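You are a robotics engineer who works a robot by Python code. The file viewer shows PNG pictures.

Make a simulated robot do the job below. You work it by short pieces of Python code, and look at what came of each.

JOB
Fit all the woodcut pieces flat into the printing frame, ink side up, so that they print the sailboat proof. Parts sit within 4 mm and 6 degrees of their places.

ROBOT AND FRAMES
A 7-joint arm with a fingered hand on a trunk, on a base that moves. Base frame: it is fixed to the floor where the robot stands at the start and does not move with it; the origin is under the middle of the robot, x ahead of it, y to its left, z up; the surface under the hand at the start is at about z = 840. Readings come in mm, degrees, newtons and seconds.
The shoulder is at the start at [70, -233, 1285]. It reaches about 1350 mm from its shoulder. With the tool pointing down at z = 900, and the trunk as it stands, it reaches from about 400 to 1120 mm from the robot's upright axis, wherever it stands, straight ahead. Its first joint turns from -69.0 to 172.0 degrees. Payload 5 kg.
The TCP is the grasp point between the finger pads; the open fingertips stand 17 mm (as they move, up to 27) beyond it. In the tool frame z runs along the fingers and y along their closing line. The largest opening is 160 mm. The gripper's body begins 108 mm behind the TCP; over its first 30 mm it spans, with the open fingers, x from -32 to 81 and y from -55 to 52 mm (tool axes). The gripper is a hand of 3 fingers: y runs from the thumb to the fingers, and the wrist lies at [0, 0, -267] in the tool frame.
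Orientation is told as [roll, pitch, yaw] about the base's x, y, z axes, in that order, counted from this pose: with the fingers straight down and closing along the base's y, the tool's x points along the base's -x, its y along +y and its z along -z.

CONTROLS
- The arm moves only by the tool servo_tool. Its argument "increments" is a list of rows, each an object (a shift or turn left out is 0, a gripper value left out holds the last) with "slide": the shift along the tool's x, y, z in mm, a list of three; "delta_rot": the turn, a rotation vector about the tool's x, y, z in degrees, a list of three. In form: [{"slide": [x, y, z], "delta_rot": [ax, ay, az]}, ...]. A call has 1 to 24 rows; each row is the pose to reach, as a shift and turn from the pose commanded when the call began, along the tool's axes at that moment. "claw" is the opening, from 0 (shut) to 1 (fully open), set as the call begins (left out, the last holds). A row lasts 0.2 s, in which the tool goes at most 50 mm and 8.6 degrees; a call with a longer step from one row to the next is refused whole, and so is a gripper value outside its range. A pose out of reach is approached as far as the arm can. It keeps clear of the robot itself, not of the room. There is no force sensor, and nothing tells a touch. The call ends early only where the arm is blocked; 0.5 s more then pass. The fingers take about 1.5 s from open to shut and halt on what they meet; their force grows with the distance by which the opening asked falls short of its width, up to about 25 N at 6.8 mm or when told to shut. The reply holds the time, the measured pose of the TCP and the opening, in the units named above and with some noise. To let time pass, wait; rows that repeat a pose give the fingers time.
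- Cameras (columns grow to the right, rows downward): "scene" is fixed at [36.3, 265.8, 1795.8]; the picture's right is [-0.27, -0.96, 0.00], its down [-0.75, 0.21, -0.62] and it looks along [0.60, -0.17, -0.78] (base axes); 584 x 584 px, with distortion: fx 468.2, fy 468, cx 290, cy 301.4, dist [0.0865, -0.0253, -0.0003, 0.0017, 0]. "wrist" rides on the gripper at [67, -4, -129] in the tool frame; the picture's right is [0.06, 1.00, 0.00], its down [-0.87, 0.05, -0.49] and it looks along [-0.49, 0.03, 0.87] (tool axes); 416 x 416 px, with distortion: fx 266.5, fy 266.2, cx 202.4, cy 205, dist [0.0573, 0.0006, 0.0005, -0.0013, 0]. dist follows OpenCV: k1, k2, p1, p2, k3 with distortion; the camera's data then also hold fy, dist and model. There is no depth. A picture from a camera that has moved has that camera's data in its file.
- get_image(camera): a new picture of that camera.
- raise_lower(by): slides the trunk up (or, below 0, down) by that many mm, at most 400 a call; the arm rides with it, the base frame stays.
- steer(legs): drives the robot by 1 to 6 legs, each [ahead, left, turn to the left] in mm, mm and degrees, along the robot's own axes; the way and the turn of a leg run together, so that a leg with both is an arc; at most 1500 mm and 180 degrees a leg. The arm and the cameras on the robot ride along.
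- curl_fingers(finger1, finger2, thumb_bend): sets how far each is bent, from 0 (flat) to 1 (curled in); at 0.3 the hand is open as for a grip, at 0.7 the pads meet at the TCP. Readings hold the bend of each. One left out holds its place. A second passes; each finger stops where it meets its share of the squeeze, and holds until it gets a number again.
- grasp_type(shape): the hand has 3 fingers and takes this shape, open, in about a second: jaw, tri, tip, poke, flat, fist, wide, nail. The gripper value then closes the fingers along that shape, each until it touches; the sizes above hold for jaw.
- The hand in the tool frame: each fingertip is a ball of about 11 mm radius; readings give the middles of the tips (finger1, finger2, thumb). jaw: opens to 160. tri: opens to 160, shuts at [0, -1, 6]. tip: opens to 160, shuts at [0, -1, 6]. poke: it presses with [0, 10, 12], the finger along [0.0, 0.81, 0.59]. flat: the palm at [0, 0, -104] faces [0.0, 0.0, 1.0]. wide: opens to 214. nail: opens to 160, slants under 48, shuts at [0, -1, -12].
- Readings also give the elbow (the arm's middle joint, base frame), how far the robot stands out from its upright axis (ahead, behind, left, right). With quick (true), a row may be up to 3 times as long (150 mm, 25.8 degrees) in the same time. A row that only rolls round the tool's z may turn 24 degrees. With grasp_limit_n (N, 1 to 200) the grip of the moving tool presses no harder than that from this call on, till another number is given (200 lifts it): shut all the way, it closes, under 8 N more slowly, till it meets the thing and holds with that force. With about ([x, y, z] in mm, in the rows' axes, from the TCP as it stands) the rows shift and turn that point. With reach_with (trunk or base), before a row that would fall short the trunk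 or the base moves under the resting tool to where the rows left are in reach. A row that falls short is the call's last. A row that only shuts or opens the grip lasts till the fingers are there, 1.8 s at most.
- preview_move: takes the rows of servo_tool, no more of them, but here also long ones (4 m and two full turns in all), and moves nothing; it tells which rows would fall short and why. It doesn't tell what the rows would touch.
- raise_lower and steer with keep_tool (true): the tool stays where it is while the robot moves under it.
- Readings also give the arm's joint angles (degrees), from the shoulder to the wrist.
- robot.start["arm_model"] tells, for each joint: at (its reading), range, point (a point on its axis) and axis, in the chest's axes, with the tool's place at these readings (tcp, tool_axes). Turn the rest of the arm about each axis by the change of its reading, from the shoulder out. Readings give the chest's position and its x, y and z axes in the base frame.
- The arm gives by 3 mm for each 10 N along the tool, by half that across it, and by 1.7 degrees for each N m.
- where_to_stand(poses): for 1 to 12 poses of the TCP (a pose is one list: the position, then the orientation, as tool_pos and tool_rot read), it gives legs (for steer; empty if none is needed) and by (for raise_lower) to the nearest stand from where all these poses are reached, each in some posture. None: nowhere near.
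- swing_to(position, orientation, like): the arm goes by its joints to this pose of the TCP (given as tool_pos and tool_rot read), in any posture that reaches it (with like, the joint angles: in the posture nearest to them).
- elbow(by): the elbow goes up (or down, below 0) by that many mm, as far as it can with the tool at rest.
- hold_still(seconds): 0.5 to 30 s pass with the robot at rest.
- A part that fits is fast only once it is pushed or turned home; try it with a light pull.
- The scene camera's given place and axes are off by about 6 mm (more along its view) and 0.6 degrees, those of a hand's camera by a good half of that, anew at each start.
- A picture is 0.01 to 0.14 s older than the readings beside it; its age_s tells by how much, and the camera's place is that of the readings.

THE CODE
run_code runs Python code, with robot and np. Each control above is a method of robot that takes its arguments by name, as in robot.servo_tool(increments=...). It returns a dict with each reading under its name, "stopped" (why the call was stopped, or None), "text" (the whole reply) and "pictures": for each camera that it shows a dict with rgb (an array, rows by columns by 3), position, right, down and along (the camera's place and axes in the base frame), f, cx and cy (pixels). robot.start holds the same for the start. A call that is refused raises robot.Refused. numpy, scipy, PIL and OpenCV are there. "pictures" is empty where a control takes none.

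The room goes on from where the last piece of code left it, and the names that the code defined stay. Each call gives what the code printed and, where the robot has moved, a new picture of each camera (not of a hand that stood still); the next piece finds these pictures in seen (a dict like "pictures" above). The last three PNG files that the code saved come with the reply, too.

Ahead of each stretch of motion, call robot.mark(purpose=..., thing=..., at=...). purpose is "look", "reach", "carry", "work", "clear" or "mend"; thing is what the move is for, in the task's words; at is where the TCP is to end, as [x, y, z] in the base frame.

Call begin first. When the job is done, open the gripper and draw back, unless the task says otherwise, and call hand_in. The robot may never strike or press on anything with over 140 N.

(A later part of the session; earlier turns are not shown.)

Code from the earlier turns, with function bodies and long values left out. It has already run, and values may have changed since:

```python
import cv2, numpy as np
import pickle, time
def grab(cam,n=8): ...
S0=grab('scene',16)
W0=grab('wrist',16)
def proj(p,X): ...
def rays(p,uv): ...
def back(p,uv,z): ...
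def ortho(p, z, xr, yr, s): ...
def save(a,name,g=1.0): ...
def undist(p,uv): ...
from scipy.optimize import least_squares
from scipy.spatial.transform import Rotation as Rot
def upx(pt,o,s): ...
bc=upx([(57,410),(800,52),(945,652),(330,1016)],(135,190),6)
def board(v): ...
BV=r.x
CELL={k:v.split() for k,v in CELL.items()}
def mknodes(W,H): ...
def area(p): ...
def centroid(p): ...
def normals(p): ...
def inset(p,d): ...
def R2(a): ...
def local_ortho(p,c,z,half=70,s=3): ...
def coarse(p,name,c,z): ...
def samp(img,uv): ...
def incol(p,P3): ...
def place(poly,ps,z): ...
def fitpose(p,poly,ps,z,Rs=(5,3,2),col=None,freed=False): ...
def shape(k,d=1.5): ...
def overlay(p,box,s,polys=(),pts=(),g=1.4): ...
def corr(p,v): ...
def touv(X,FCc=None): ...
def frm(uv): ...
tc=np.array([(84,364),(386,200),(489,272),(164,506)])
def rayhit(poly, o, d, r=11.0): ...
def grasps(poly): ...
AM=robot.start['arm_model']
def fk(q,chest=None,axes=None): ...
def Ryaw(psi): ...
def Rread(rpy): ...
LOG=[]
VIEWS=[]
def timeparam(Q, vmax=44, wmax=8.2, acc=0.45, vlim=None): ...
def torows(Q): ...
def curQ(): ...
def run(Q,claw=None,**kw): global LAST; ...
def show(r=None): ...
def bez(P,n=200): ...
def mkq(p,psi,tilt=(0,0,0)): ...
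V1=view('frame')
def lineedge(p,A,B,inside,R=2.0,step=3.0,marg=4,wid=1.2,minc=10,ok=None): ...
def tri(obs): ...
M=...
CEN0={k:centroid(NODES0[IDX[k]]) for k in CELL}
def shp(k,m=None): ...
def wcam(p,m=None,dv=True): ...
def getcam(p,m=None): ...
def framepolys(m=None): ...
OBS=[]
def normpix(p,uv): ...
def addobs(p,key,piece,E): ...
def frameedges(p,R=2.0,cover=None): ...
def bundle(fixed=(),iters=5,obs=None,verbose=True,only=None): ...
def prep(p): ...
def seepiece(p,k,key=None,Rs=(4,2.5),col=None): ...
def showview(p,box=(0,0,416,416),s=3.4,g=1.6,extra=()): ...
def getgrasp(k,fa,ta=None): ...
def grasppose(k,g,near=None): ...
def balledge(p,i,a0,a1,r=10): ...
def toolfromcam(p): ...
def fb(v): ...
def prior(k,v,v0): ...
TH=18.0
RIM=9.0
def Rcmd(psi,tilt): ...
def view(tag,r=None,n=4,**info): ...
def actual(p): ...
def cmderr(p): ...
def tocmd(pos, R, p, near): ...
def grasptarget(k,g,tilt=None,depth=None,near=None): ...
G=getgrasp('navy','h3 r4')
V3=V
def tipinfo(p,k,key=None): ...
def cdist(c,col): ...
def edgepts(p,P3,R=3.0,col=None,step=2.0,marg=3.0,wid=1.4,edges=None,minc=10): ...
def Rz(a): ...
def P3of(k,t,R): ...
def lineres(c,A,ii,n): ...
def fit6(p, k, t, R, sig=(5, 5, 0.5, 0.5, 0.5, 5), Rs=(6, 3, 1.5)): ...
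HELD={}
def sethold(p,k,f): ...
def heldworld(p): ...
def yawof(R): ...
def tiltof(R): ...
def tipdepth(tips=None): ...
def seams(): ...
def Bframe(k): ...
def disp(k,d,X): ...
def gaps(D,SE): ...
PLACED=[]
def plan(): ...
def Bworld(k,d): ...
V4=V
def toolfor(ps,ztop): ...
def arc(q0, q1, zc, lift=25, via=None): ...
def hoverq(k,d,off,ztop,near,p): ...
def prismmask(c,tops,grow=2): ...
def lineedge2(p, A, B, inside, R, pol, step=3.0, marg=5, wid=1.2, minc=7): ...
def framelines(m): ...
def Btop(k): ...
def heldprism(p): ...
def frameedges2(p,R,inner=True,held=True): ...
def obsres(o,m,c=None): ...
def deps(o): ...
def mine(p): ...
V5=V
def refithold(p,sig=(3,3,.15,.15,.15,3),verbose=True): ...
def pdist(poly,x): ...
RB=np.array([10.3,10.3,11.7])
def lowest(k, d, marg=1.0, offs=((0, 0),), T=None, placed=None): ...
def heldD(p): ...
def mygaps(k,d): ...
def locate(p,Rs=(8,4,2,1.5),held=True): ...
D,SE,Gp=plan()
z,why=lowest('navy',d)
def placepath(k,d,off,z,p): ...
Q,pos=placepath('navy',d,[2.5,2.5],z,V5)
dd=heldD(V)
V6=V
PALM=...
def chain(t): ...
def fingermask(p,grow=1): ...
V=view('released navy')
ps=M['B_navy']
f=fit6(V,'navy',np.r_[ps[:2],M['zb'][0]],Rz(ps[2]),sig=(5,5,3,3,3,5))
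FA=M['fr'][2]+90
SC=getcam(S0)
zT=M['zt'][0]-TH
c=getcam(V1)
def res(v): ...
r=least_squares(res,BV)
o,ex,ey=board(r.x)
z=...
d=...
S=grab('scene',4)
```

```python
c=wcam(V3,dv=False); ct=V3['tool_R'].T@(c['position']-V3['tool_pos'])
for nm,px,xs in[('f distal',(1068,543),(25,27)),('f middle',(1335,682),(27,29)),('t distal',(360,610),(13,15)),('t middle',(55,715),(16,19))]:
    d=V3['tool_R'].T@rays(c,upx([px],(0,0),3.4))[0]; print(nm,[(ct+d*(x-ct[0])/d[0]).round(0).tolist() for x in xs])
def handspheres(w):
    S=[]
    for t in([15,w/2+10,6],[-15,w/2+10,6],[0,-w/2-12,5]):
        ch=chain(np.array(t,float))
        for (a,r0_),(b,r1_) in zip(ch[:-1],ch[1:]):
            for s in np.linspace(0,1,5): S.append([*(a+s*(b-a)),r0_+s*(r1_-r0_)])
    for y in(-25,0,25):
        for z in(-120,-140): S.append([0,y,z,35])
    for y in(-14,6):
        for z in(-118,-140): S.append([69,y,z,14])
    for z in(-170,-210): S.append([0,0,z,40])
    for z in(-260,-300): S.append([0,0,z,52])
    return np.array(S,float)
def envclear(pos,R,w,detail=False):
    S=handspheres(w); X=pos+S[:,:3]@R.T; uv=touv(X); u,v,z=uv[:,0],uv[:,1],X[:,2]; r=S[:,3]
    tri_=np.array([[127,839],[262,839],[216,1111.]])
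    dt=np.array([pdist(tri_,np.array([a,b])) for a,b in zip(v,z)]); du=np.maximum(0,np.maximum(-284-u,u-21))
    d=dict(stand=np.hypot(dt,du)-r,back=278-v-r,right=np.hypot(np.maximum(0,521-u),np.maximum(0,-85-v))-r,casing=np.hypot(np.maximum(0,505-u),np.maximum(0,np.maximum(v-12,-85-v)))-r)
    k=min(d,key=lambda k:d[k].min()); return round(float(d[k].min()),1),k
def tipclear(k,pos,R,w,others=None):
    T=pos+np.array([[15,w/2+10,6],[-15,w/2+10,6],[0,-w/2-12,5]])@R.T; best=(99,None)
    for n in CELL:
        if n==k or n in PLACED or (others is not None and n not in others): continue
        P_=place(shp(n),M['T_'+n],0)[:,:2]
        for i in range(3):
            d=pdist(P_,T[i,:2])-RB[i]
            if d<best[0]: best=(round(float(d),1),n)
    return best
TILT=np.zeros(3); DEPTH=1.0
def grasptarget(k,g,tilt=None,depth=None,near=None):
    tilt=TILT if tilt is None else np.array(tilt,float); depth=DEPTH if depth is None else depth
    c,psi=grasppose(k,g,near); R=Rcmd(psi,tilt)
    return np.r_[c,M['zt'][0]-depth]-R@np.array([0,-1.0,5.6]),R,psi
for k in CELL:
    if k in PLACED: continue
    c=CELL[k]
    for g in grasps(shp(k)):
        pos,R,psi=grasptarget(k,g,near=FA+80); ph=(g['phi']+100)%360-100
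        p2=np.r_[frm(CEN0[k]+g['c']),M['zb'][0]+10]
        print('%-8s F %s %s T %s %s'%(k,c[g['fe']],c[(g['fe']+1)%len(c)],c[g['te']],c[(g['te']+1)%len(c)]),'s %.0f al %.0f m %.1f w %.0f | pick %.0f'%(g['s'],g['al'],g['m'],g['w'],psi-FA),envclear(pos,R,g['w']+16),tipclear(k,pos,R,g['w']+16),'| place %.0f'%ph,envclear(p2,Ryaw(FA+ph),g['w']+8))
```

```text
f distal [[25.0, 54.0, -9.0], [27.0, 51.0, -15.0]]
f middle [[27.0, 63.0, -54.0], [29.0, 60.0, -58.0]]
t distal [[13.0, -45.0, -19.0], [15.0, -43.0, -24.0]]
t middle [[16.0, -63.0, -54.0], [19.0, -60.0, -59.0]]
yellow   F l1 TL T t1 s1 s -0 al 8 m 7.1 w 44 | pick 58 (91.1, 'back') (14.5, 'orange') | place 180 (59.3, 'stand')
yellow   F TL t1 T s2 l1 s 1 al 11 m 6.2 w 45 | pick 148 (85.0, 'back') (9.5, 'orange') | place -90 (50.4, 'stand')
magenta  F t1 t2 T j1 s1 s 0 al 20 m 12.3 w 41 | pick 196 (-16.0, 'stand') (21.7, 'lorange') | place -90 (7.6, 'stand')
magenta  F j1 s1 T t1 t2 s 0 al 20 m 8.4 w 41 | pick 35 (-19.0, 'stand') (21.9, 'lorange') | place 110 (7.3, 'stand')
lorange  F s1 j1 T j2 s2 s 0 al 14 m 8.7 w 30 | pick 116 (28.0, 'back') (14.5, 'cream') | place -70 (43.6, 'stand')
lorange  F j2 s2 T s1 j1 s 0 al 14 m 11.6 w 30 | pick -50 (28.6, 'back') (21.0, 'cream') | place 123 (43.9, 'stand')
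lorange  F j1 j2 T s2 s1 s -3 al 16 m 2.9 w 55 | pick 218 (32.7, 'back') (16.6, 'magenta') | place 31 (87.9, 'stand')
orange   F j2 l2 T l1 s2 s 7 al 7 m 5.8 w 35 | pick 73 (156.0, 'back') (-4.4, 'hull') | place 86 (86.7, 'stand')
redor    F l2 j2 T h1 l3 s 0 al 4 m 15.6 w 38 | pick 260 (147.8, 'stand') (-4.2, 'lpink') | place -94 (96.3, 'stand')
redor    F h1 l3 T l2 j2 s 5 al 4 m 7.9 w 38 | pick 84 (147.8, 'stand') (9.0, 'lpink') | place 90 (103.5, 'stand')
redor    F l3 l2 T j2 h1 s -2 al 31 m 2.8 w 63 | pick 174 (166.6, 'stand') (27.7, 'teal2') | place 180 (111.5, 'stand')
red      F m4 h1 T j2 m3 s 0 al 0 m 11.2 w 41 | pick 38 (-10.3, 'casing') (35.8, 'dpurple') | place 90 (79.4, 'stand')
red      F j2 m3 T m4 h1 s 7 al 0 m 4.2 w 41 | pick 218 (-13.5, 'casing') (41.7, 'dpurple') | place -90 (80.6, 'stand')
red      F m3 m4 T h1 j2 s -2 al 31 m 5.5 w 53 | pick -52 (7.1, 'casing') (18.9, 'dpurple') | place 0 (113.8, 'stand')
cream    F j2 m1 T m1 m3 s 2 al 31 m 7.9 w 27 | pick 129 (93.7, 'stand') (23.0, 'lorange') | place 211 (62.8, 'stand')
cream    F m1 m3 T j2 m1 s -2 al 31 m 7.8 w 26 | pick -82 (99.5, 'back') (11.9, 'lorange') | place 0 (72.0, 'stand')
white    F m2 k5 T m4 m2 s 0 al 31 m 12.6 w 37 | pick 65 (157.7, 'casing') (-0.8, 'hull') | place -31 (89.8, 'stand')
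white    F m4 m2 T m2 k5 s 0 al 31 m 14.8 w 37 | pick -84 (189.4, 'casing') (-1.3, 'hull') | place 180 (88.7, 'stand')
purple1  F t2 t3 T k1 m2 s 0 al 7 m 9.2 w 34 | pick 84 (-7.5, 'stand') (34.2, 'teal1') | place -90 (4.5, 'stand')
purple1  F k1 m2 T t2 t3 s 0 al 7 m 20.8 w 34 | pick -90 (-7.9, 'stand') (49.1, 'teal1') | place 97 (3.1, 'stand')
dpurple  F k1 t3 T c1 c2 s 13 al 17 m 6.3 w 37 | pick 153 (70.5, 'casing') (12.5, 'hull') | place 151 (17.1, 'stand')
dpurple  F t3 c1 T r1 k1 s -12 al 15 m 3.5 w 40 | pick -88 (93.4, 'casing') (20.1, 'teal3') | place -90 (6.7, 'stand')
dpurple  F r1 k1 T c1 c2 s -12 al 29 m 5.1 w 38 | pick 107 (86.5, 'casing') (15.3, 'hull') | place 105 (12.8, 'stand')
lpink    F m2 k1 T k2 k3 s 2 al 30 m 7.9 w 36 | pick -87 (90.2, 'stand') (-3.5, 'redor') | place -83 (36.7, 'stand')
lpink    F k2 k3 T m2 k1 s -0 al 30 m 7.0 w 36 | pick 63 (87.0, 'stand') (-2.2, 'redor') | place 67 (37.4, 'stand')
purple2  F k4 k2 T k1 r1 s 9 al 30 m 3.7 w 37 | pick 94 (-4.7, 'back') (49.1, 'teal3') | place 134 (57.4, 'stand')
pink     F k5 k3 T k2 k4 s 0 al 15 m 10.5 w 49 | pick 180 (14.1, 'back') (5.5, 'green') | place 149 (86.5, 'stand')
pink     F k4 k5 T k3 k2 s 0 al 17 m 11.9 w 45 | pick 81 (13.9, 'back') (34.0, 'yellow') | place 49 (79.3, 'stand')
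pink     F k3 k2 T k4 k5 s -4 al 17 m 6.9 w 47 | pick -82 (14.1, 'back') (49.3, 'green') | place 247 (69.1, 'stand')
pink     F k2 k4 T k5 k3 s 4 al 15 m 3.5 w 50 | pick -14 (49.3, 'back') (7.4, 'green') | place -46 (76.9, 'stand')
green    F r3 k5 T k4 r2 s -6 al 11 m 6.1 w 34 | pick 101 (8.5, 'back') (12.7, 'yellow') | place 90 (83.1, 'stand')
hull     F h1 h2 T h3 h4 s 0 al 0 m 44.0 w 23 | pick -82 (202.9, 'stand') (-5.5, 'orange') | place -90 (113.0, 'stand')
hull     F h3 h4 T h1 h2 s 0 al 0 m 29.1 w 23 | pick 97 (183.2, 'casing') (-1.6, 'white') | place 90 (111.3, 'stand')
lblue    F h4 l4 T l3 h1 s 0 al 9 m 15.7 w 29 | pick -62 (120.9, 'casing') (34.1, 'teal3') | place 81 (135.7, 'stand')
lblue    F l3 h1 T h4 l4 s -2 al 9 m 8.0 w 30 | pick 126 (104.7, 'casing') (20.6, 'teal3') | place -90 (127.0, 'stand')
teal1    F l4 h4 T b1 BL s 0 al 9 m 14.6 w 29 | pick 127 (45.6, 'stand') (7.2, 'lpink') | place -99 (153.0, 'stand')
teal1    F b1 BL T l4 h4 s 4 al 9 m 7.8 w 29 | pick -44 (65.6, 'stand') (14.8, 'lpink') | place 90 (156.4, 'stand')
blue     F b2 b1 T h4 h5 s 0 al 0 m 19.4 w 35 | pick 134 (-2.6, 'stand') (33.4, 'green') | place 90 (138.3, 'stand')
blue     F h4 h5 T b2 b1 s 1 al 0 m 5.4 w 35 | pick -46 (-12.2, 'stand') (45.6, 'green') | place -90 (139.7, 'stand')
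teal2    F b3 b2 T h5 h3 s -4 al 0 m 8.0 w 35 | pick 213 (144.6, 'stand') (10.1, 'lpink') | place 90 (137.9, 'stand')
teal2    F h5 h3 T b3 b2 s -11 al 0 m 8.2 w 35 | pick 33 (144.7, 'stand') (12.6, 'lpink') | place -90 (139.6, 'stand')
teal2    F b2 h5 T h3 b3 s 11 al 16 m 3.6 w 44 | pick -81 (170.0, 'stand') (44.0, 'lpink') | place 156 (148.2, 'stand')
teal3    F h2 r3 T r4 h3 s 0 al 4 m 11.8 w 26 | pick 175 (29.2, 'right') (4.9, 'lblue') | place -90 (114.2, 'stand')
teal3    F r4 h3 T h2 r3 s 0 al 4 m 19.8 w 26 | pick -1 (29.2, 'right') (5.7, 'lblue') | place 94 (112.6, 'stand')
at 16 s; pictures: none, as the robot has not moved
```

```python
def grasps2(poly):
    N=normals(poly); out=[]
    for a in np.arange(0,360,3.):
        y=np.array([np.cos(np.radians(a)),np.sin(np.radians(a))]); x=np.array([-y[1],y[0]])
        ss=np.arange(-16,16.1,1.); F=[(rayhit(poly,(s+15)*x,y,10.3),rayhit(poly,(s-15)*x,y,10.3)) for s in ss]
        df=np.array([f1[0]-f2[0] if f1[1] is not None and f2[1] is not None else np.nan for f1,f2 in F])
        for j in np.where(df[:-1]*df[1:]<0)[0]:
            s=ss[j]+df[j]/(df[j]-df[j+1]); o=s*x
            f1=rayhit(poly,o+15*x,y,10.3); f2=rayhit(poly,o-15*x,y,10.3); th=rayhit(poly,o,-y,11.7)
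            if min(f1[1],f2[1],-1 if th[1] is None else th[1])<0 or f1[1]==f2[1]: continue
            ang=lambda n,d:np.degrees(np.arctan2(n@x,n@d))
            a1,a2,at=ang(N[f1[1]],y),ang(N[f2[1]],y),ang(N[th[1]],-y)
            m=min(f1[2],f2[2],th[2])
            # thumb's normal must lie in the span of the fingers' normals, give or take friction
            slack=max(0,-at-a1,a2+at)
            if m<3 or max(abs(a1),abs(a2))>52 or abs(at)>32 or slack>12: continue
            out.append(dict(fe=(f1[1],f2[1]),te=th[1],s=s,al=at,a=(a1,a2),m=m,w=f1[0]+th[0]-22,c=o+y*(f1[0]-10.3-th[0]+11.7)/2,y=y,phi=np.degrees(np.arctan2(-y[1],-y[0])),slack=slack))
    return out
def descr(k,g,op=14):
    pos,R,psi=grasptarget(k,g,near=FA+80); ph=(g['phi']+100)%360-100; p2=np.r_[frm(CEN0[k]+g['c']),M['zb'][0]+10]; c=CELL[k]
    en=lambda i:c[i]+'-'+c[(i+1)%len(c)]
    return '%-8s F %s T %s'%(k,'/'.join(en(i) for i in np.atleast_1d(g['fe'])),en(g['te']))+' s %.0f a %s at %.0f m %.1f w %.0f | pick %.0f'%(g['s'],np.round(g.get('a',(0,0))),g['al'],g['m'],g['w'],psi-FA)+' %s %s | place %.0f %s'%(envclear(pos,R,g['w']+op),tipclear(k,pos,R,g['w']+op),ph,envclear(p2,Ryaw(FA+ph),g['w']+8))
G2={}
for k in('blue','purple1','magenta','purple2','dpurple','red','lpink','green','orange','yellow'):
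    G2[k]=grasps2(shp(k))
    for i,g in enumerate(G2[k]):
        if i%2==0: print(i,descr(k,g))
```

```text
0 blue     F h4-h5/b1-h4 T b2-b1 s -7 a [ 30. -31.] at -30 m 10.9 w 35 | pick -76 (-13.5, 'stand') (55.2, 'green') | place 240 (147.9, 'stand')
2 blue     F h4-h5/b1-h4 T b2-b1 s -7 a [ 24. -37.] at -24 m 7.7 w 34 | pick -70 (-7.6, 'stand') (51.3, 'green') | place 246 (144.7, 'stand')
4 blue     F h4-h5/b1-h4 T b2-b1 s -8 a [ 18. -43.] at -18 m 4.4 w 33 | pick -64 (-1.7, 'stand') (47.6, 'green') | place 252 (142.2, 'stand')
6 blue     F h5-b2/h4-h5 T b2-b1 s 10 a [ 45. -21.] at 21 m 5.2 w 33 | pick -25 (-16.5, 'stand') (43.1, 'green') | place -69 (141.3, 'stand')
8 blue     F h5-b2/h4-h5 T b2-b1 s 9 a [ 39. -27.] at 27 m 8.3 w 34 | pick -19 (-16.5, 'stand') (39.5, 'green') | place -63 (143.1, 'stand')
0 purple1  F t3-k1/t2-t3 T k1-m2 s 13 a [ 43. -18.] at 11 m 4.5 w 32 | pick 102 (-7.4, 'stand') (55.9, 'teal1') | place -72 (5.7, 'stand')
2 purple1  F t3-k1/t2-t3 T k1-m2 s 12 a [ 37. -24.] at 17 m 7.9 w 32 | pick 108 (-6.5, 'stand') (59.2, 'teal1') | place -66 (7.0, 'stand')
4 purple1  F t3-k1/t2-t3 T k1-m2 s 12 a [ 31. -30.] at 23 m 11.1 w 33 | pick 114 (-4.9, 'stand') (56.5, 'teal1') | place -60 (9.0, 'stand')
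6 purple1  F t3-k1/t2-t3 T k1-m2 s 11 a [ 25. -36.] at 29 m 8.4 w 35 | pick 120 (-2.8, 'stand') (53.1, 'teal1') | place -54 (11.4, 'stand')
0 magenta  F t2-m1/t1-t2 T j1-s1 s 14 a [ 51. -39.] at 19 m 5.1 w 43 | pick 235 (-5.8, 'stand') (31.7, 'cream') | place -51 (15.0, 'stand')
2 magenta  F j1-s1/m1-j1 T t1-t2 s -3 a [ 50. -29.] at -30 m 6.3 w 44 | pick -14 (-17.2, 'stand') (14.0, 'lorange') | place 60 (35.1, 'stand')
4 magenta  F j1-s1/m1-j1 T t1-t2 s -4 a [ 44. -35.] at -24 m 9.1 w 42 | pick -8 (-19.0, 'stand') (12.9, 'lorange') | place 66 (29.2, 'stand')
6 magenta  F j1-s1/m1-j1 T t1-t2 s -6 a [ 38. -41.] at -18 m 10.3 w 40 | pick -2 (-19.5, 'stand') (10.4, 'lorange') | place 72 (22.4, 'stand')
8 magenta  F j1-s1/m1-j1 T t1-t2 s -7 a [ 32. -47.] at -12 m 7.7 w 39 | pick 4 (-19.5, 'stand') (8.1, 'lorange') | place 78 (15.8, 'stand')
0 purple2  F k2-k1/k4-k2 T r1-r2 s 7 a [ 44. -46.] at -0 m 7.0 w 45 | pick 140 (-3.3, 'back') (57.0, 'teal3') | place 180 (58.2, 'stand')
2 purple2  F k2-k1/k4-k2 T r1-r2 s 5 a [ 38. -52.] at 6 m 8.3 w 46 | pick 146 (-5.0, 'back') (53.3, 'pink') | place 186 (59.8, 'stand')
4 purple2  F k1-r1/k2-k1 T r2-k4 s -9 a [ 30. -31.] at -26 m 7.9 w 40 | pick 215 (10.1, 'back') (55.0, 'pink') | place 255 (48.3, 'stand')
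6 purple2  F k1-r1/k2-k1 T r2-k4 s -9 a [ 24. -37.] at -20 m 3.9 w 39 | pick 221 (13.8, 'back') (54.7, 'teal3') | place -99 (47.8, 'stand')
8 purple2  F r1-r2/k1-r1 T k4-k2 s 5 a [ 45. -30.] at 1 m 5.4 w 36 | pick -85 (-3.1, 'back') (49.0, 'teal3') | place -45 (59.0, 'stand')
10 purple2  F r1-r2/k1-r1 T k4-k2 s 4 a [ 39. -36.] at 7 m 9.4 w 36 | pick -79 (-3.6, 'back') (49.8, 'teal3') | place -39 (62.1, 'stand')
12 purple2  F r1-r2/k1-r1 T k4-k2 s 3 a [ 33. -42.] at 13 m 9.0 w 37 | pick -73 (-3.5, 'back') (50.7, 'teal3') | place -33 (65.1, 'stand')
14 purple2  F r1-r2/k1-r1 T k4-k2 s 2 a [ 27. -48.] at 19 m 6.2 w 38 | pick -67 (-2.9, 'back') (51.7, 'teal3') | place -27 (67.5, 'stand')
16 purple2  F k4-k2/r2-k4 T k1-r1 s -8 a [26. -7.] at 3 m 3.5 w 38 | pick 68 (-3.0, 'back') (47.8, 'pink') | place 108 (50.9, 'stand')
18 purple2  F k4-k2/r2-k4 T k1-r1 s -5 a [ 20. -13.] at 9 m 8.5 w 37 | pick 74 (-4.8, 'back') (51.0, 'teal3') | place 114 (52.1, 'stand')
20 purple2  F k4-k2/r2-k4 T k1-r1 s -3 a [ 14. -19.] at 15 m 7.5 w 37 | pick 80 (-5.9, 'back') (51.8, 'teal3') | place 120 (53.8, 'stand')
22 purple2  F k4-k2/r2-k4 T k1-r1 s -1 a [  8. -25.] at 21 m 4.9 w 38 | pick 86 (-6.4, 'back') (52.6, 'teal3') | place 126 (56.1, 'stand')
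0 dpurple  F c1-c2/t3-c1 T r1-k1 s -4 a [ 32. -12.] at -3 m 4.9 w 38 | pick -76 (101.9, 'casing') (18.7, 'hull') | place -78 (7.0, 'stand')
2 dpurple  F c1-c2/t3-c1 T r1-k1 s -3 a [ 26. -18.] at 3 m 3.6 w 38 | pick -70 (102.7, 'casing') (16.2, 'hull') | place -72 (7.6, 'stand')
4 dpurple  F c2-r1/c1-c2 T k1-t3 s 7 a [ 21. -25.] at 8 m 5.4 w 39 | pick -19 (82.2, 'casing') (3.5, 'white') | place -21 (37.1, 'stand')
6 dpurple  F c2-r1/c1-c2 T k1-t3 s 8 a [ 15. -31.] at 14 m 6.3 w 40 | pick -13 (80.3, 'casing') (2.6, 'white') | place -15 (40.5, 'stand')
8 dpurple  F k1-t3/r1-k1 T c1-c2 s -1 a [ 31. -15.] at -14 m 4.2 w 37 | pick 122 (83.6, 'casing') (15.6, 'hull') | place 120 (14.1, 'stand')
10 dpurple  F k1-t3/r1-k1 T c1-c2 s -0 a [ 25. -21.] at -8 m 6.7 w 36 | pick 128 (86.6, 'casing') (14.2, 'hull') | place 126 (17.3, 'stand')
12 dpurple  F k1-t3/r1-k1 T c1-c2 s 1 a [ 19. -27.] at -2 m 9.1 w 36 | pick 134 (87.2, 'casing') (13.2, 'hull') | place 132 (20.9, 'stand')
14 dpurple  F k1-t3/r1-k1 T c1-c2 s 2 a [ 13. -33.] at 4 m 4.9 w 37 | pick 140 (83.1, 'casing') (12.5, 'hull') | place 138 (25.0, 'stand')
0 red      F j2-m3/h1-j2 T m4-h1 s 0 a [ 30. -29.] at -30 m 8.2 w 42 | pick 188 (-15.8, 'casing') (29.6, 'dpurple') | place 240 (88.8, 'stand')
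2 red      F j2-m3/h1-j2 T m4-h1 s 0 a [ 24. -35.] at -24 m 8.6 w 40 | pick 194 (-16.0, 'casing') (33.9, 'dpurple') | place 246 (85.4, 'stand')
4 red      F j2-m3/h1-j2 T m4-h1 s -0 a [ 18. -41.] at -18 m 5.2 w 39 | pick 200 (-16.0, 'casing') (38.0, 'dpurple') | place 252 (82.8, 'stand')
6 red      F m4-h1/m3-m4 T h1-j2 s -3 a [ 51. -39.] at 8 m 4.8 w 44 | pick -13 (-19.0, 'casing') (22.5, 'dpurple') | place 39 (108.8, 'stand')
0 lpink    F k3-m2/k2-k3 T m2-k1 s 6 a [ 50. -32.] at 2 m 7.1 w 32 | pick 95 (93.4, 'stand') (-0.5, 'teal1') | place 99 (34.6, 'stand')
2 lpink    F k3-m2/k2-k3 T m2-k1 s 5 a [ 44. -38.] at 8 m 9.7 w 32 | pick 101 (97.8, 'stand') (-3.1, 'teal1') | place 105 (35.8, 'stand')
4 lpink    F k3-m2/k2-k3 T m2-k1 s 4 a [ 38. -44.] at 14 m 9.7 w 33 | pick 107 (103.0, 'stand') (-4.6, 'teal1') | place 111 (37.5, 'stand')
6 lpink    F k3-m2/k2-k3 T m2-k1 s 2 a [ 32. -50.] at 20 m 7.1 w 35 | pick 113 (108.8, 'stand') (-3.2, 'teal1') | place 117 (39.9, 'stand')
0 green    F k4-r2/k5-k4 T r3-k5 s 2 a [ 38. -14.] at -27 m 4.0 w 33 | pick 254 (9.5, 'back') (15.4, 'yellow') | place 243 (87.9, 'stand')
2 green    F k4-r2/k5-k4 T r3-k5 s 2 a [ 32. -20.] at -21 m 7.8 w 32 | pick -100 (9.4, 'back') (14.7, 'yellow') | place 249 (86.6, 'stand')
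4 green    F k4-r2/k5-k4 T r3-k5 s 3 a [ 26. -26.] at -15 m 11.5 w 31 | pick -94 (9.9, 'back') (14.3, 'yellow') | place 255 (85.8, 'stand')
6 green    F k4-r2/k5-k4 T r3-k5 s 4 a [ 20. -32.] at -9 m 8.2 w 30 | pick -88 (10.0, 'back') (13.9, 'yellow') | place -99 (85.6, 'stand')
8 green    F k4-r2/k5-k4 T r3-k5 s 4 a [ 14. -38.] at -3 m 4.3 w 31 | pick -82 (8.6, 'back') (13.6, 'yellow') | place -93 (85.9, 'stand')
10 green    F r3-k5/r2-r3 T k5-k4 s -8 a [ 48. -42.] at -7 m 7.2 w 35 | pick 53 (17.3, 'back') (19.7, 'yellow') | place 42 (99.9, 'stand')
0 orange   F s2-j2/l1-s2 T j2-l2 s -8 a [ 33. -11.] at 4 m 4.0 w 33 | pick 257 (154.4, 'back') (0.2, 'hull') | place -90 (75.6, 'stand')
2 orange   F s2-j2/l1-s2 T j2-l2 s -7 a [ 27. -17.] at 10 m 8.4 w 32 | pick -97 (155.1, 'back') (-0.8, 'hull') | place -84 (72.4, 'stand')
4 orange   F s2-j2/l1-s2 T j2-l2 s -6 a [ 21. -23.] at 16 m 11.4 w 33 | pick -91 (156.3, 'back') (-1.7, 'hull') | place -78 (70.3, 'stand')
6 orange   F s2-j2/l1-s2 T j2-l2 s -4 a [ 15. -29.] at 22 m 7.1 w 34 | pick -85 (155.6, 'back') (-2.6, 'hull') | place -72 (69.6, 'stand')
8 orange   F l2-l1/j2-l2 T s2-j2 s 10 a [ 51. -43.] at 6 m 6.4 w 35 | pick 116 (157.5, 'back') (-1.2, 'hull') | place 129 (67.3, 'stand')
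10 orange   F l2-l1/j2-l2 T s2-j2 s 8 a [ 45. -49.] at 12 m 10.2 w 35 | pick 122 (160.9, 'back') (-1.7, 'hull') | place 135 (69.0, 'stand')
0 yellow   F TL-t1/l1-TL T s1-s2 s 3 a [ 51. -39.] at -9 m 5.5 w 40 | pick 97 (83.5, 'back') (10.2, 'orange') | place 219 (47.0, 'stand')
2 yellow   F TL-t1/l1-TL T s1-s2 s 1 a [ 45. -45.] at -3 m 10.4 w 39 | pick 103 (85.2, 'back') (11.5, 'orange') | place 225 (48.7, 'stand')
4 yellow   F TL-t1/l1-TL T s1-s2 s -1 a [ 39. -51.] at 3 m 8.6 w 39 | pick 109 (87.5, 'back') (12.7, 'orange') | place 231 (51.8, 'stand')
at 16 s; pictures: none, as the robot has not moved
```

```python
OFFT=np.array(robot.start['tool_pos'])-fk(robot.start['joint angles'])[0][-1]
LIM=np.array(AM['range'])
def jac(q):
    P0,R0=fk(q); J=np.zeros((6,7))
    for i in range(7):
        d=np.zeros(7); d[i]=.01; P1,R1=fk(q+d); J[:3,i]=(P1[-1]-P0[-1])/.01; J[3:,i]=np.degrees(Rot.from_matrix(R1@R0.T).as_rotvec())/.01
    return P0,R0,J
def simarm(q,Q,Wt=np.ones(7)):
    q=np.array(q,float); out=[]
    for t in Q:
        for it in range(4):
            P0,R0,J=jac(q); e=np.r_[t[:3]-OFFT-P0[-1],np.degrees(Rot.from_matrix(Rcmd(t[3],t[4:])@R0.T).as_rotvec())]
            w=Wt.copy()
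            for rep in range(2):
                dq=w*(J.T@np.linalg.solve((J*w)@J.T+1e-6*np.eye(6),e)); bad=(q+dq>LIM[:,1]+.5)|(q+dq<LIM[:,0]-.5)
                if not bad.any(): break
                w=np.where(bad,1e-3,w)
            q=q+dq
        out.append(q.copy())
    return np.array(out)
def armclear(q):
    P_=fk(q)[0]+[2,0,-2]; best=(999,'')
    for a,b,r0_,r1_ in((P_[2],P_[3],65,62),(P_[3],P_[4],62,48),(P_[4],P_[5],50,50)):
        s=np.linspace(0,1,25); X=a+s[:,None]*(b-a); r=r0_+s*(r1_-r0_); uv=touv(X); u,v=uv.T
        d=dict(casing=np.hypot(np.maximum(0,505-u),np.maximum(0,-90-v))-r,door=np.hypot(np.maximum(0,640-u),np.maximum(0,-170-v))-r,back=278-v-r,jamb=np.hypot(np.maximum(0,505-u),np.maximum(0,v+850))-r)
        for k in d:
            if d[k].min()<best[0]: best=(round(float(d[k].min())),k)
    return best
prev=np.r_[800,-35,1100,0,0,0,0]; q=np.array(robot.start['joint angles'])
for l in LOG[:5]:
    qs=simarm(q,np.linspace(prev,l['cmd'],15)[1:]); print(qs[-1].round(0),np.round(l['r']['joint angles'],0)); q=np.array(l['r']['joint angles']); prev=l['cmd']
for k,fa in(('teal3','r4 h3'),('red','m3 m4'),('lblue','h4 l4')):
    pos,R,psi=grasptarget(k,getgrasp(k,fa),near=FA); qs=simarm(q,np.linspace(curQ(),mkq(pos,psi),20)); P_=fk(qs[-1])[0]; print(k,qs[-1].round(0),'elbow',touv(P_[3]),P_[3][2],'wrist',touv(P_[4]),armclear(qs[-1]))
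print(robot.preview_move(increments=torows([mkq(pos+[0,0,40],psi)])))
```

```text
[ 110.   21. -103.  120.  -76.   14.   47.] [ 119.   18. -113.  121.  -65.   17.   49.]
[ 113.   -7. -113.  111.  -58.   12.    8.] [ 113.   -7. -113.  111.  -58.   12.    9.]
[ 109.   -8. -116.  109.  -57.   11.    7.] [ 109.   -8. -117.  109.  -56.   11.    7.]
[ 109.   -8. -117.  109.  -56.   11.    7.] [ 109.   -8. -117.  109.  -56.   11.    7.]
[  53.    1.  -52.  116. -137.  -22.  174.] [ 101.   11. -106.  121.  -72.   -0.  173.]
teal3 [ 107.   35. -127.   88.  -64.   14.   30.] elbow [ 499.74 -319.38] 1398.6908369391235 wrist [386.24  53.14] (16, 'casing')
red [ 106.   50. -121.  101.  -70.    6.   79.] elbow [ 568.22 -439.15] 1370.2606233161177 wrist [432.86 -60.99] (7, 'casing')
lblue [ 103.   35. -118.   93.  -69.    9.   97.] elbow [ 496.12 -306.57] 1374.2198736178445 wrist [319.39  52.24] (47, 'casing')
{'stopped': None, 'text': 'every row is in reach\nfingertips at the last pose, as now bent (base frame): [[834.0, -205.0, 897.0], [856.0, -225.0, 897.0], [806.0, -261.0, 900.0]]', 'every row is in reach': '', 'fingertips at the last pose, as now bent (base frame)': [[834.0, -205.0, 897.0], [856.0, -225.0, 897.0], [806.0, -261.0, 900.0]], 'pictures': {}}
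at 16 s; pictures: scene, wrist
```

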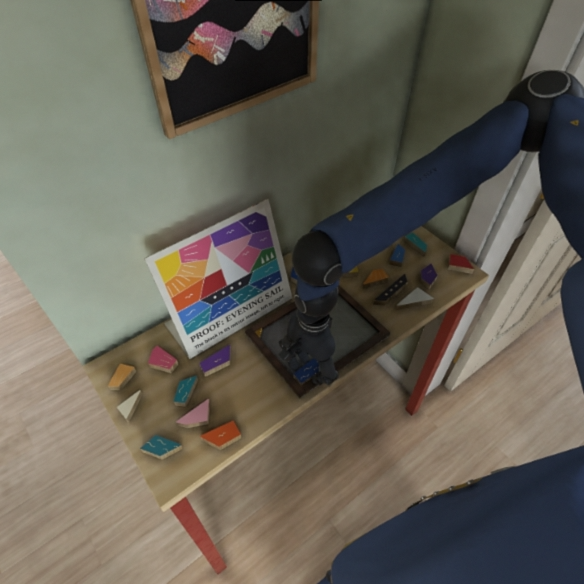

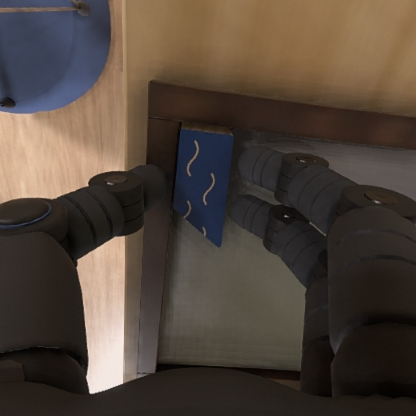

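```python
RIM=10.0
_prior2=prior
def prior(k,v,v0):
    if k[0]=='B' and '@' not in k: return (v-v0)/[.4,.4,.6]
    return _prior2(k,v,v0)
def archive():
    # keep old sightings of placed pieces for the shapes only
    for o in OBS:
        if o['key'][0]=='B' and '@' not in o['key']:
            nk=o['key']+'@%d'%o['view']['id']; M[nk]=M[o['key']].copy(); o['key']=nk
archive()
def visible(c,A):
    uv=proj(c,A); ins=(uv.min(1)>3)&(uv.max(1)<412)
    if not ins.any() or uv.min()<-5000: return False
    q=np.clip(np.round(np.r_[uv,(uv+np.roll(uv,-1,0))/2]).astype(int),0,415)
    return (c['mask'][q[:,1],q[:,0]]==0).sum()>=3 and np.linalg.norm(A.mean(0)-c['position'])<420
def survey(p,skip=(),Rs=(7,3.5)):
    vk='V_%d'%p['id']; ks=[k for k in CELL if k not in PLACED and k not in skip and visible(getcam(p),place(shp(k),M['T_'+k],M['zt'][0]))]
    for R_ in Rs:
        c=getcam(p)
        for k in ks: addobs(p,'T_'+k,k,edgepts(c,place(shp(k),M['T_'+k],M['zt'][0]),R_))
        bundle(obs=mine(p),only=[vk],verbose=False,iters=3)
    ks2=[]
    for k in ks:
        r=seepiece(p,k,Rs=(3,2))
        if r is None or r[1]<15 or r[2]>0.4: addobs(p,'T_'+k,k,[])
        else: ks2.append(k)
    keys=['T_'+k for k in ks2]
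    bundle(obs=[o for o in OBS if o['key'] in keys],only=[vk]+keys,verbose=False,iters=3)
    return ks2
def incolB(c,k): return incol(c,Btop(k))
def locateB(p,Rs=(7,3.5,2,1.5),verbose=True):
    archive(); vk='V_%d'%p['id']; B0={k:M['B_'+k].copy() for k in PLACED}
    for R_ in Rs:
        addobs(p,'fr',None,frameedges2(p,R_,R_<3))
        c=getcam(p); c['mask']=p['mask']|(prismmask(c,[heldprism(p)]) if HELD else 0); ks=[]
        for k in PLACED:
            if visible(c,Btop(k)) and addobs(p,'B_'+k,k,edgepts(c,Btop(k),min(R_,4),wid=1.1))>0: ks.append(k)
        if R_>2.5: bundle(obs=mine(p),only=[vk],verbose=False,iters=3)
        else:
            for k in ks: M['B_'+k]=B0[k].copy()
            bundle(obs=mine(p),only=[vk]+['B_'+k for k in ks],verbose=False,iters=4)
    mv={k:(M['B_'+k]-B0[k]).round(1).tolist() for k in ks if np.abs(M['B_'+k]-B0[k]).max()>0.35}
    if verbose: print('view corr',M[vk],'seen',len(ks),'moved',mv,'res %.2f'%np.median(np.abs(np.concatenate([o['res'] for o in mine(p)]))))
def pathclear(Q,w): return min(envclear(q[:3],Rcmd(q[3],q[4:]),w) for q in Q)
def armcheck(Q):
    qs=simarm(LAST['joint angles'],Q); return min(armclear(q) for q in qs),qs[-1].round(0)
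def tohover(k,g,near,h=30,tilt=None,zc=None,via=None):
    pos,R,psi=grasptarget(k,g,tilt=tilt,near=near); q1=mkq(pos+[0,0,h-2],psi,TILT if tilt is None else tilt); q1[:2]-=[0,2]
    q0=curQ(); zc=max(q0[2]+42,q1[2]+25) if zc is None else zc
    return timeparam(arc(q0,q1,zc,via=via)),pos
K='teal3'; G=getgrasp(K,'r4 h3'); Q,pos=tohover(K,G,FA); print(len(Q),pathclear(Q,45),armcheck(Q))
A_=arc(curQ(),Q[-1],curQ()[2]+45); i=np.argmax(touv(A_[:,:2])[:,0]>270); Qa=timeparam(A_[:i]); A_rest=A_[i-1:]
print(len(Qa),armcheck(Qa))
robot.mark(purpose='reach',thing='long teal woodcut piece',at=pos.tolist())
r=run(Qa); show(); print(armcheck(timeparam(A_rest)))
V=view('way to teal3'); print(survey(V),M['V_%d'%V['id']]); save(showview(V),'a.png')
```

```text
15 (27.0, 'right') ((13, 'casing'), array([ 106.,   37., -121.,   88.,  -69.,   14.,   28.]))
11 ((83, 'casing'), array([ 106.,   36., -114.,  103.,  -72.,   10.,   69.]))
t 19.0 pos [764.7, -189.4, 919.4] err [-1.05  1.94  2.1 ] [0.14 0.32 0.05] w 38.4 tips [[14.6, 29.9, 7.6], [-14.4, 30.5, 6.6], [-0.3, -31.8, 4.7]] 
  q [109.3, 34.3, -119.3, 104.0, -68.3, 11.4, 70.8] elbow uv [ 486.77 -312.07] 1425.3 chest [7.3, -4.2, 1283.8]
((19, 'casing'), array([ 109.,   36., -127.,   88.,  -65.,   16.,   30.]))
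['orange', 'white', 'dpurple', 'purple2', 'pink', 'hull', 'lblue'] [-0.11 -0.55 -0.71 -0.11 -0.05  0.03]
at 19 s; pictures: scene, wrist, a.png
```

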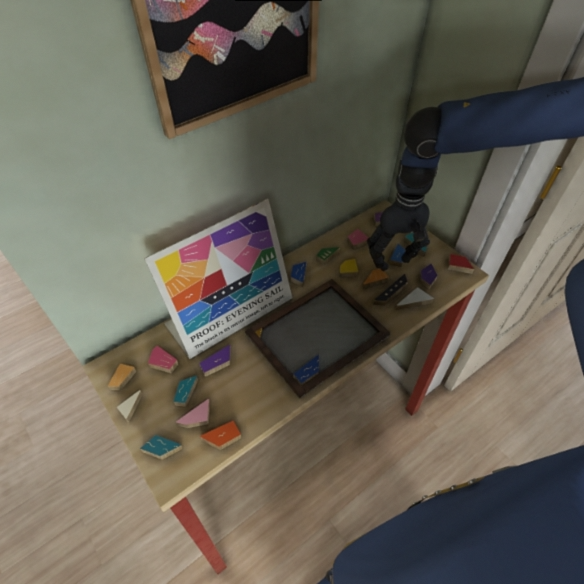

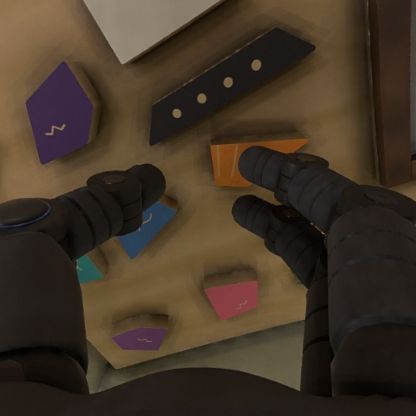

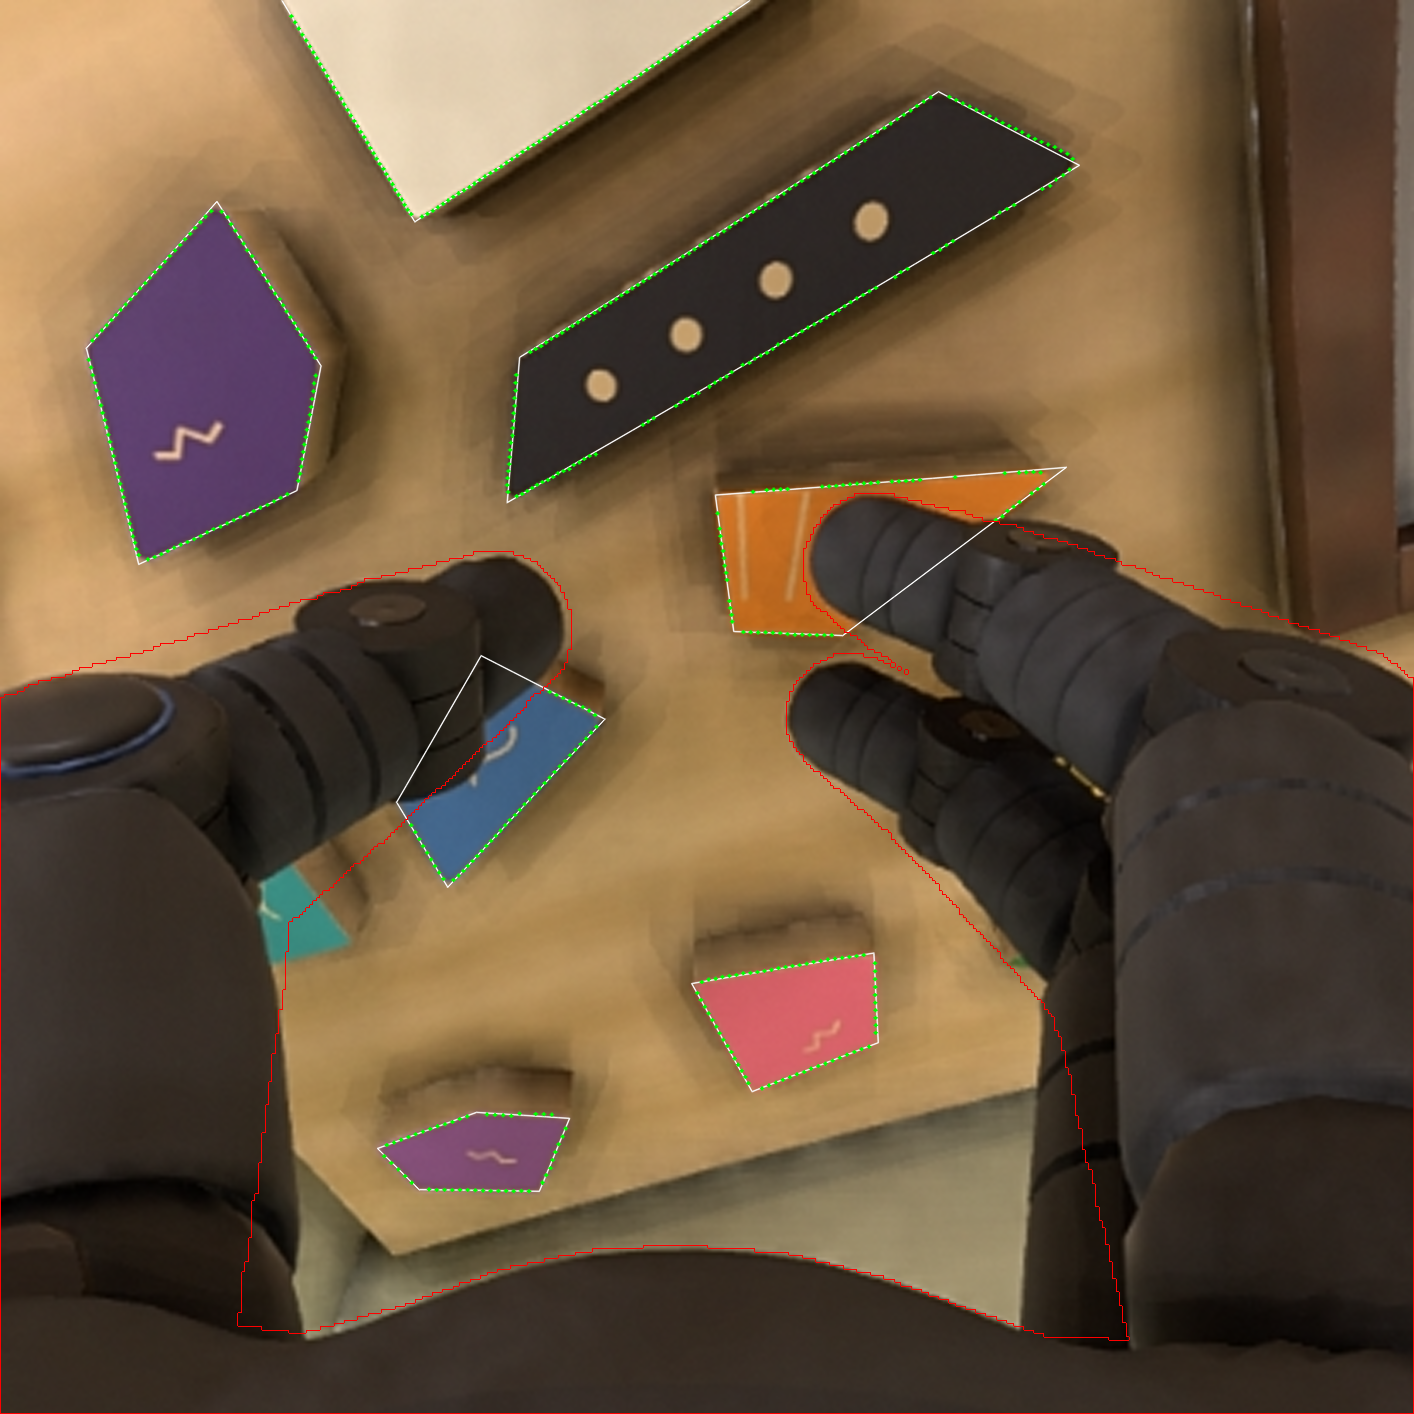

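```python
t0=time.time(); SD=bundle(iters=3); print(time.time()-t0)
r=robot.elbow(by=75); LAST=r; LOG.append(dict(cmd=curQ(),r={k:v for k,v in r.items() if k!='pictures'})); show(); print(r['stopped'])
pos,R,psi=grasptarget(K,G,near=FA); q0=curQ(); q1=mkq(pos+[1,-2,26],psi); qm=q1.copy(); qm[2]=q0[2]
Q=timeparam(bez([q0,qm,qm,q1]),vmax=36); print(len(Q),pathclear(Q,45),armcheck(Q))
assert armcheck(Q)[0][0]>28
r=run(Q); show(); print(armclear(np.array(r['joint angles'])))
V=view('hover pick '+K); print(survey(V),M['V_%d'%V['id']],cmderr(V)); save(showview(V),'a.png')
```

```text
median res 0.099
he [ 0.34  2.54 -4.65 -0.14  0.13  0.07] +- [0.37 0.37 0.32 0.07 0.1  0.13]
sc [-1.13  1.9  -3.73  0.52  0.33  0.56] +- [2.76 3.16 3.43 0.15 0.17 0.14]
fr [639.76  47.21 -67.88] +- [0.49 0.5  0.14]
fd [240.93 180.99  17.23 856.14] +- [0.61 0.53 0.08 0.7 ]
zt [857.8] +- [0.77]
zb [863.87] +- [0.87]
d [0.28] +- [0.14]
layout [239.37 178.84]
2.923004150390625
t 19.9 pos [764.9, -189.1, 919.6] err [-0.85  2.24  2.3 ] [-0.07  0.13 -0.05] w 38.4 tips [[14.6, 29.9, 7.6], [-14.4, 30.5, 6.6], [-0.3, -31.8, 4.7]] 
  q [116.9, 29.7, -132.0, 105.1, -57.3, 15.7, 74.3] elbow uv [ 456.42 -302.01] 1489.0 chest [5.9, -4.4, 1284.7]
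None
6 (26.8, 'right') ((35, 'casing'), array([ 116.,   30., -141.,   90.,  -52.,   22.,   36.]))
t 21.6 pos [857.9, -307.4, 888.4] err [-0.28  2.09  0.  ] [-0.07  0.19  0.08] w 38.4 tips [[14.6, 29.9, 7.6], [-14.4, 30.5, 6.6], [-0.3, -31.8, 4.7]] 
  q [108.7, 35.6, -126.4, 88.5, -65.3, 15.5, 29.8] elbow uv [ 494.99 -324.79] 1413.0 chest [5.8, -5.2, 1282.6]
(19, 'casing')
['dpurple', 'purple2', 'lblue', 'teal3'] [-0.4  -0.06  0.13 -0.04 -0.   -0.03] (array([-0.88,  2.22,  0.36]), array([-0.1 ,  0.13,  0.17]))
at 22 s; pictures: scene, wrist, a.png
```

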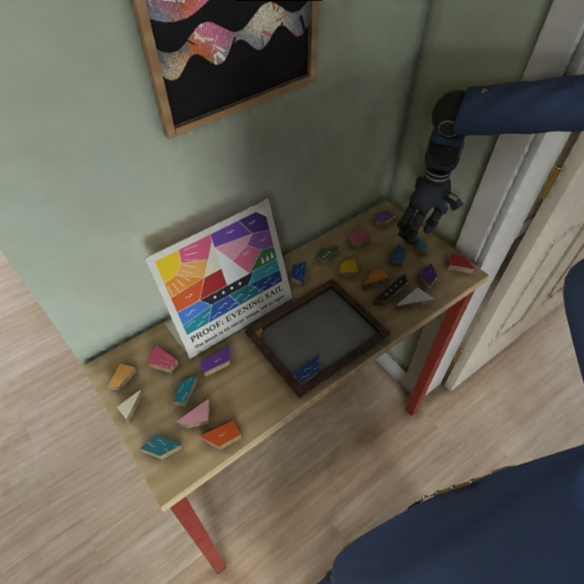

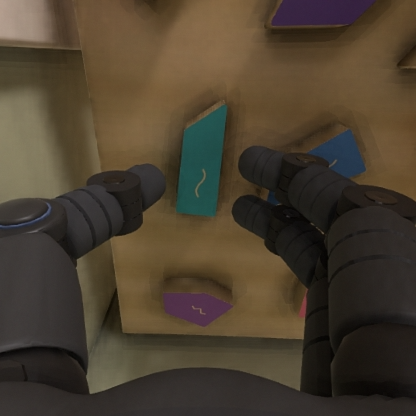

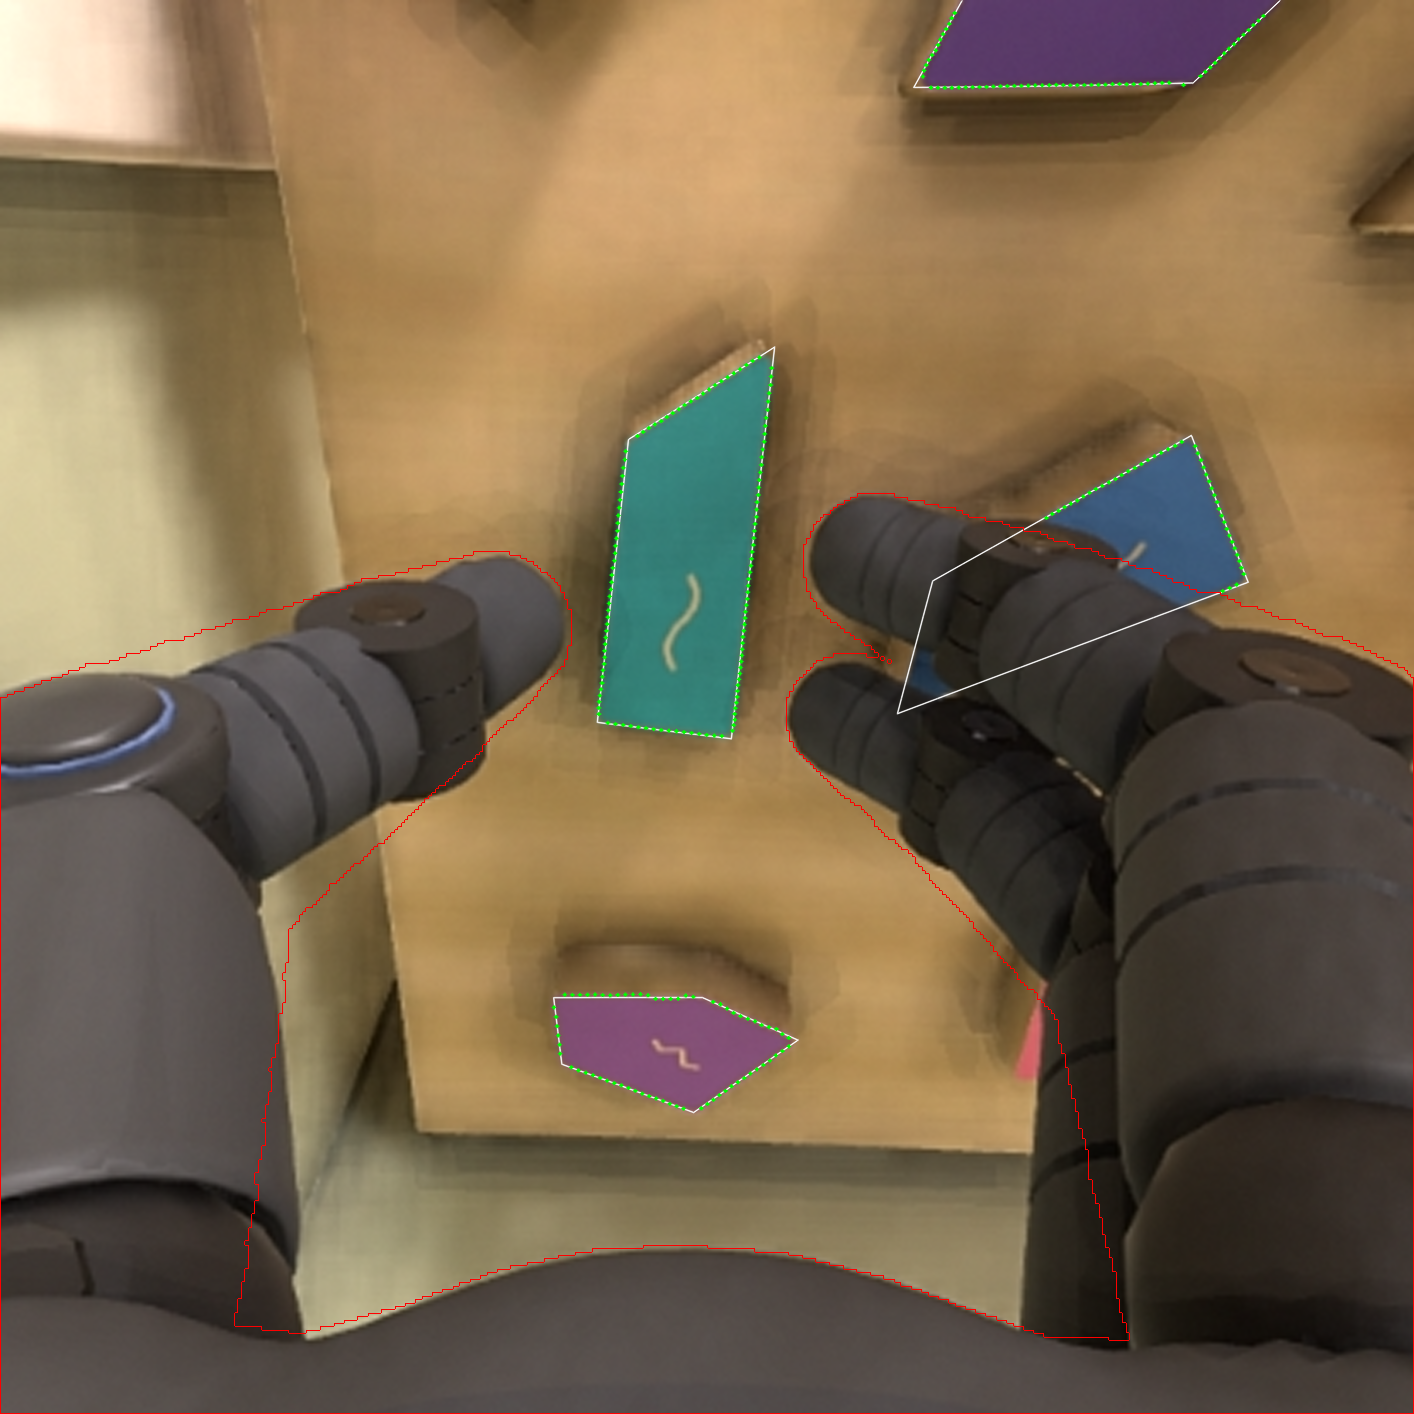

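```python
VH=V; c=getcam(VH)
def cross2(c1,px1,c2,px2):
    out=[]
    for cc,px in((c1,px1),(c2,px2)):
        d=rays(cc,[px])[0]; a=touv(cc['position']); out.append((a,touv(cc['position']+d)-a))
    (a,b),(e,f_)=out; t=np.linalg.solve(np.c_[b,-f_],e-a); return a+b*t[0]
SC=getcam(S0)
print('wall corner',cross2(c,upx([(345,1105)],(0,0),3.4)[0],SC,upx([(165,330)],(360,60),4)[0]),'casing far edge',cross2(c,upx([(150,148)],(0,0),3.4)[0],SC,upx([(382,745)],(360,60),4)[0]))
SD=bundle(iters=2,verbose=False)
def tipsvs(p,k):
    a,R=actual(p); ps=M['T_'+k]; tp=p['tips'].copy(); tp[:,2]=[6,6,5.2]; T=a+tp@R.T; P_=place(shp(k),ps,0)[:,:2]
    return M['zt'][0]-T[:,2],np.array([pdist(P_,T[i,:2])-RB[i] for i in range(3)])
def descend(k,g,vh,op=12,tilt=None,depth=None,shift=(0,0),setclaw=True):
    pos,R,psi=grasptarget(k,g,tilt=tilt,depth=depth); pos=pos+R@np.r_[shift,0]; q1=tocmd(pos,R,vh,psi); q0=curQ(); qm=q1.copy(); qm[2]+=0.75*(q0[2]-q1[2])
    print('clear',envclear(pos,R,g['w']+op),tipclear(k,pos,R,g['w']+op))
    Q=timeparam(bez([q0,qm,qm,qm,q1]),vmax=13,acc=.6)
    want=g['w']+op+1.5
    r=run(Q,claw=want/160 if setclaw and abs(want-1-LAST['grip_width'])>3.5 else None)
    V=view('at '+k); M['V_%d'%V['id']][:]=M['V_%d'%vh['id']]; survey(V,Rs=(6,3))
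    dep,cl=tipsvs(V,k); print('t',r['t'],'w',r['grip_width'],'err',R.T@(actual(V)[0]-pos),'depth',dep,'side gaps',cl)
    return V,dep,cl
def grip(k,va,force=8):
    r=run(curQ()[None],claw=0,grasp_limit_n=force)
    V=view('closed '+k); M['V_%d'%V['id']][:]=M['V_%d'%va['id']]
    ks=survey(V,skip=(k,),Rs=(3,))
    ps=M['T_'+k]; f=fit6(V,k,np.r_[ps[:2],M['zt'][0]],Rz(ps[2]),sig=(6,6,.35,.4,.4,8),Rs=(9,5,2.5,1.5))
    V['tips'][:,2]=[6,6,5.2]; sethold(V,k,f)
    print('w',r['grip_width'],'piece moved',f['v'],'cnt',f['cnt'],'res %.2f'%f['res'],'tips in piece',tipdepth().round(1).tolist(),ks)
    return V
VA,dep,cl=descend(K,G,VH)
assert dep.min()>-1.2 and dep.max()<4 and cl.min()>1
VC=grip(K,VA)
save(showview(VC,extra=[P3of(K,*heldworld(VC))]),'a.png')
```

```text
wall corner [510.74 272.6 ] casing far edge [502.35   3.87]
clear (30.0, 'right') (7.7, 'lblue')
t 22.8 w 38.4 err [ 1.69  0.27 -0.17] depth [1.21 1.26 0.42] side gaps [7.36 8.02 5.83]
w 22.0 piece moved [-0.07  0.57  0.49  0.06 -0.36  0.49] cnt [29 19 34 25] res 0.09 tips in piece [[18.1, -19.3, -1.3], [-12.3, -23.4, -1.6], [0.6, 23.3, -0.7]] ['purple2', 'lblue']
at 25 s; pictures: scene, wrist, a.png
```

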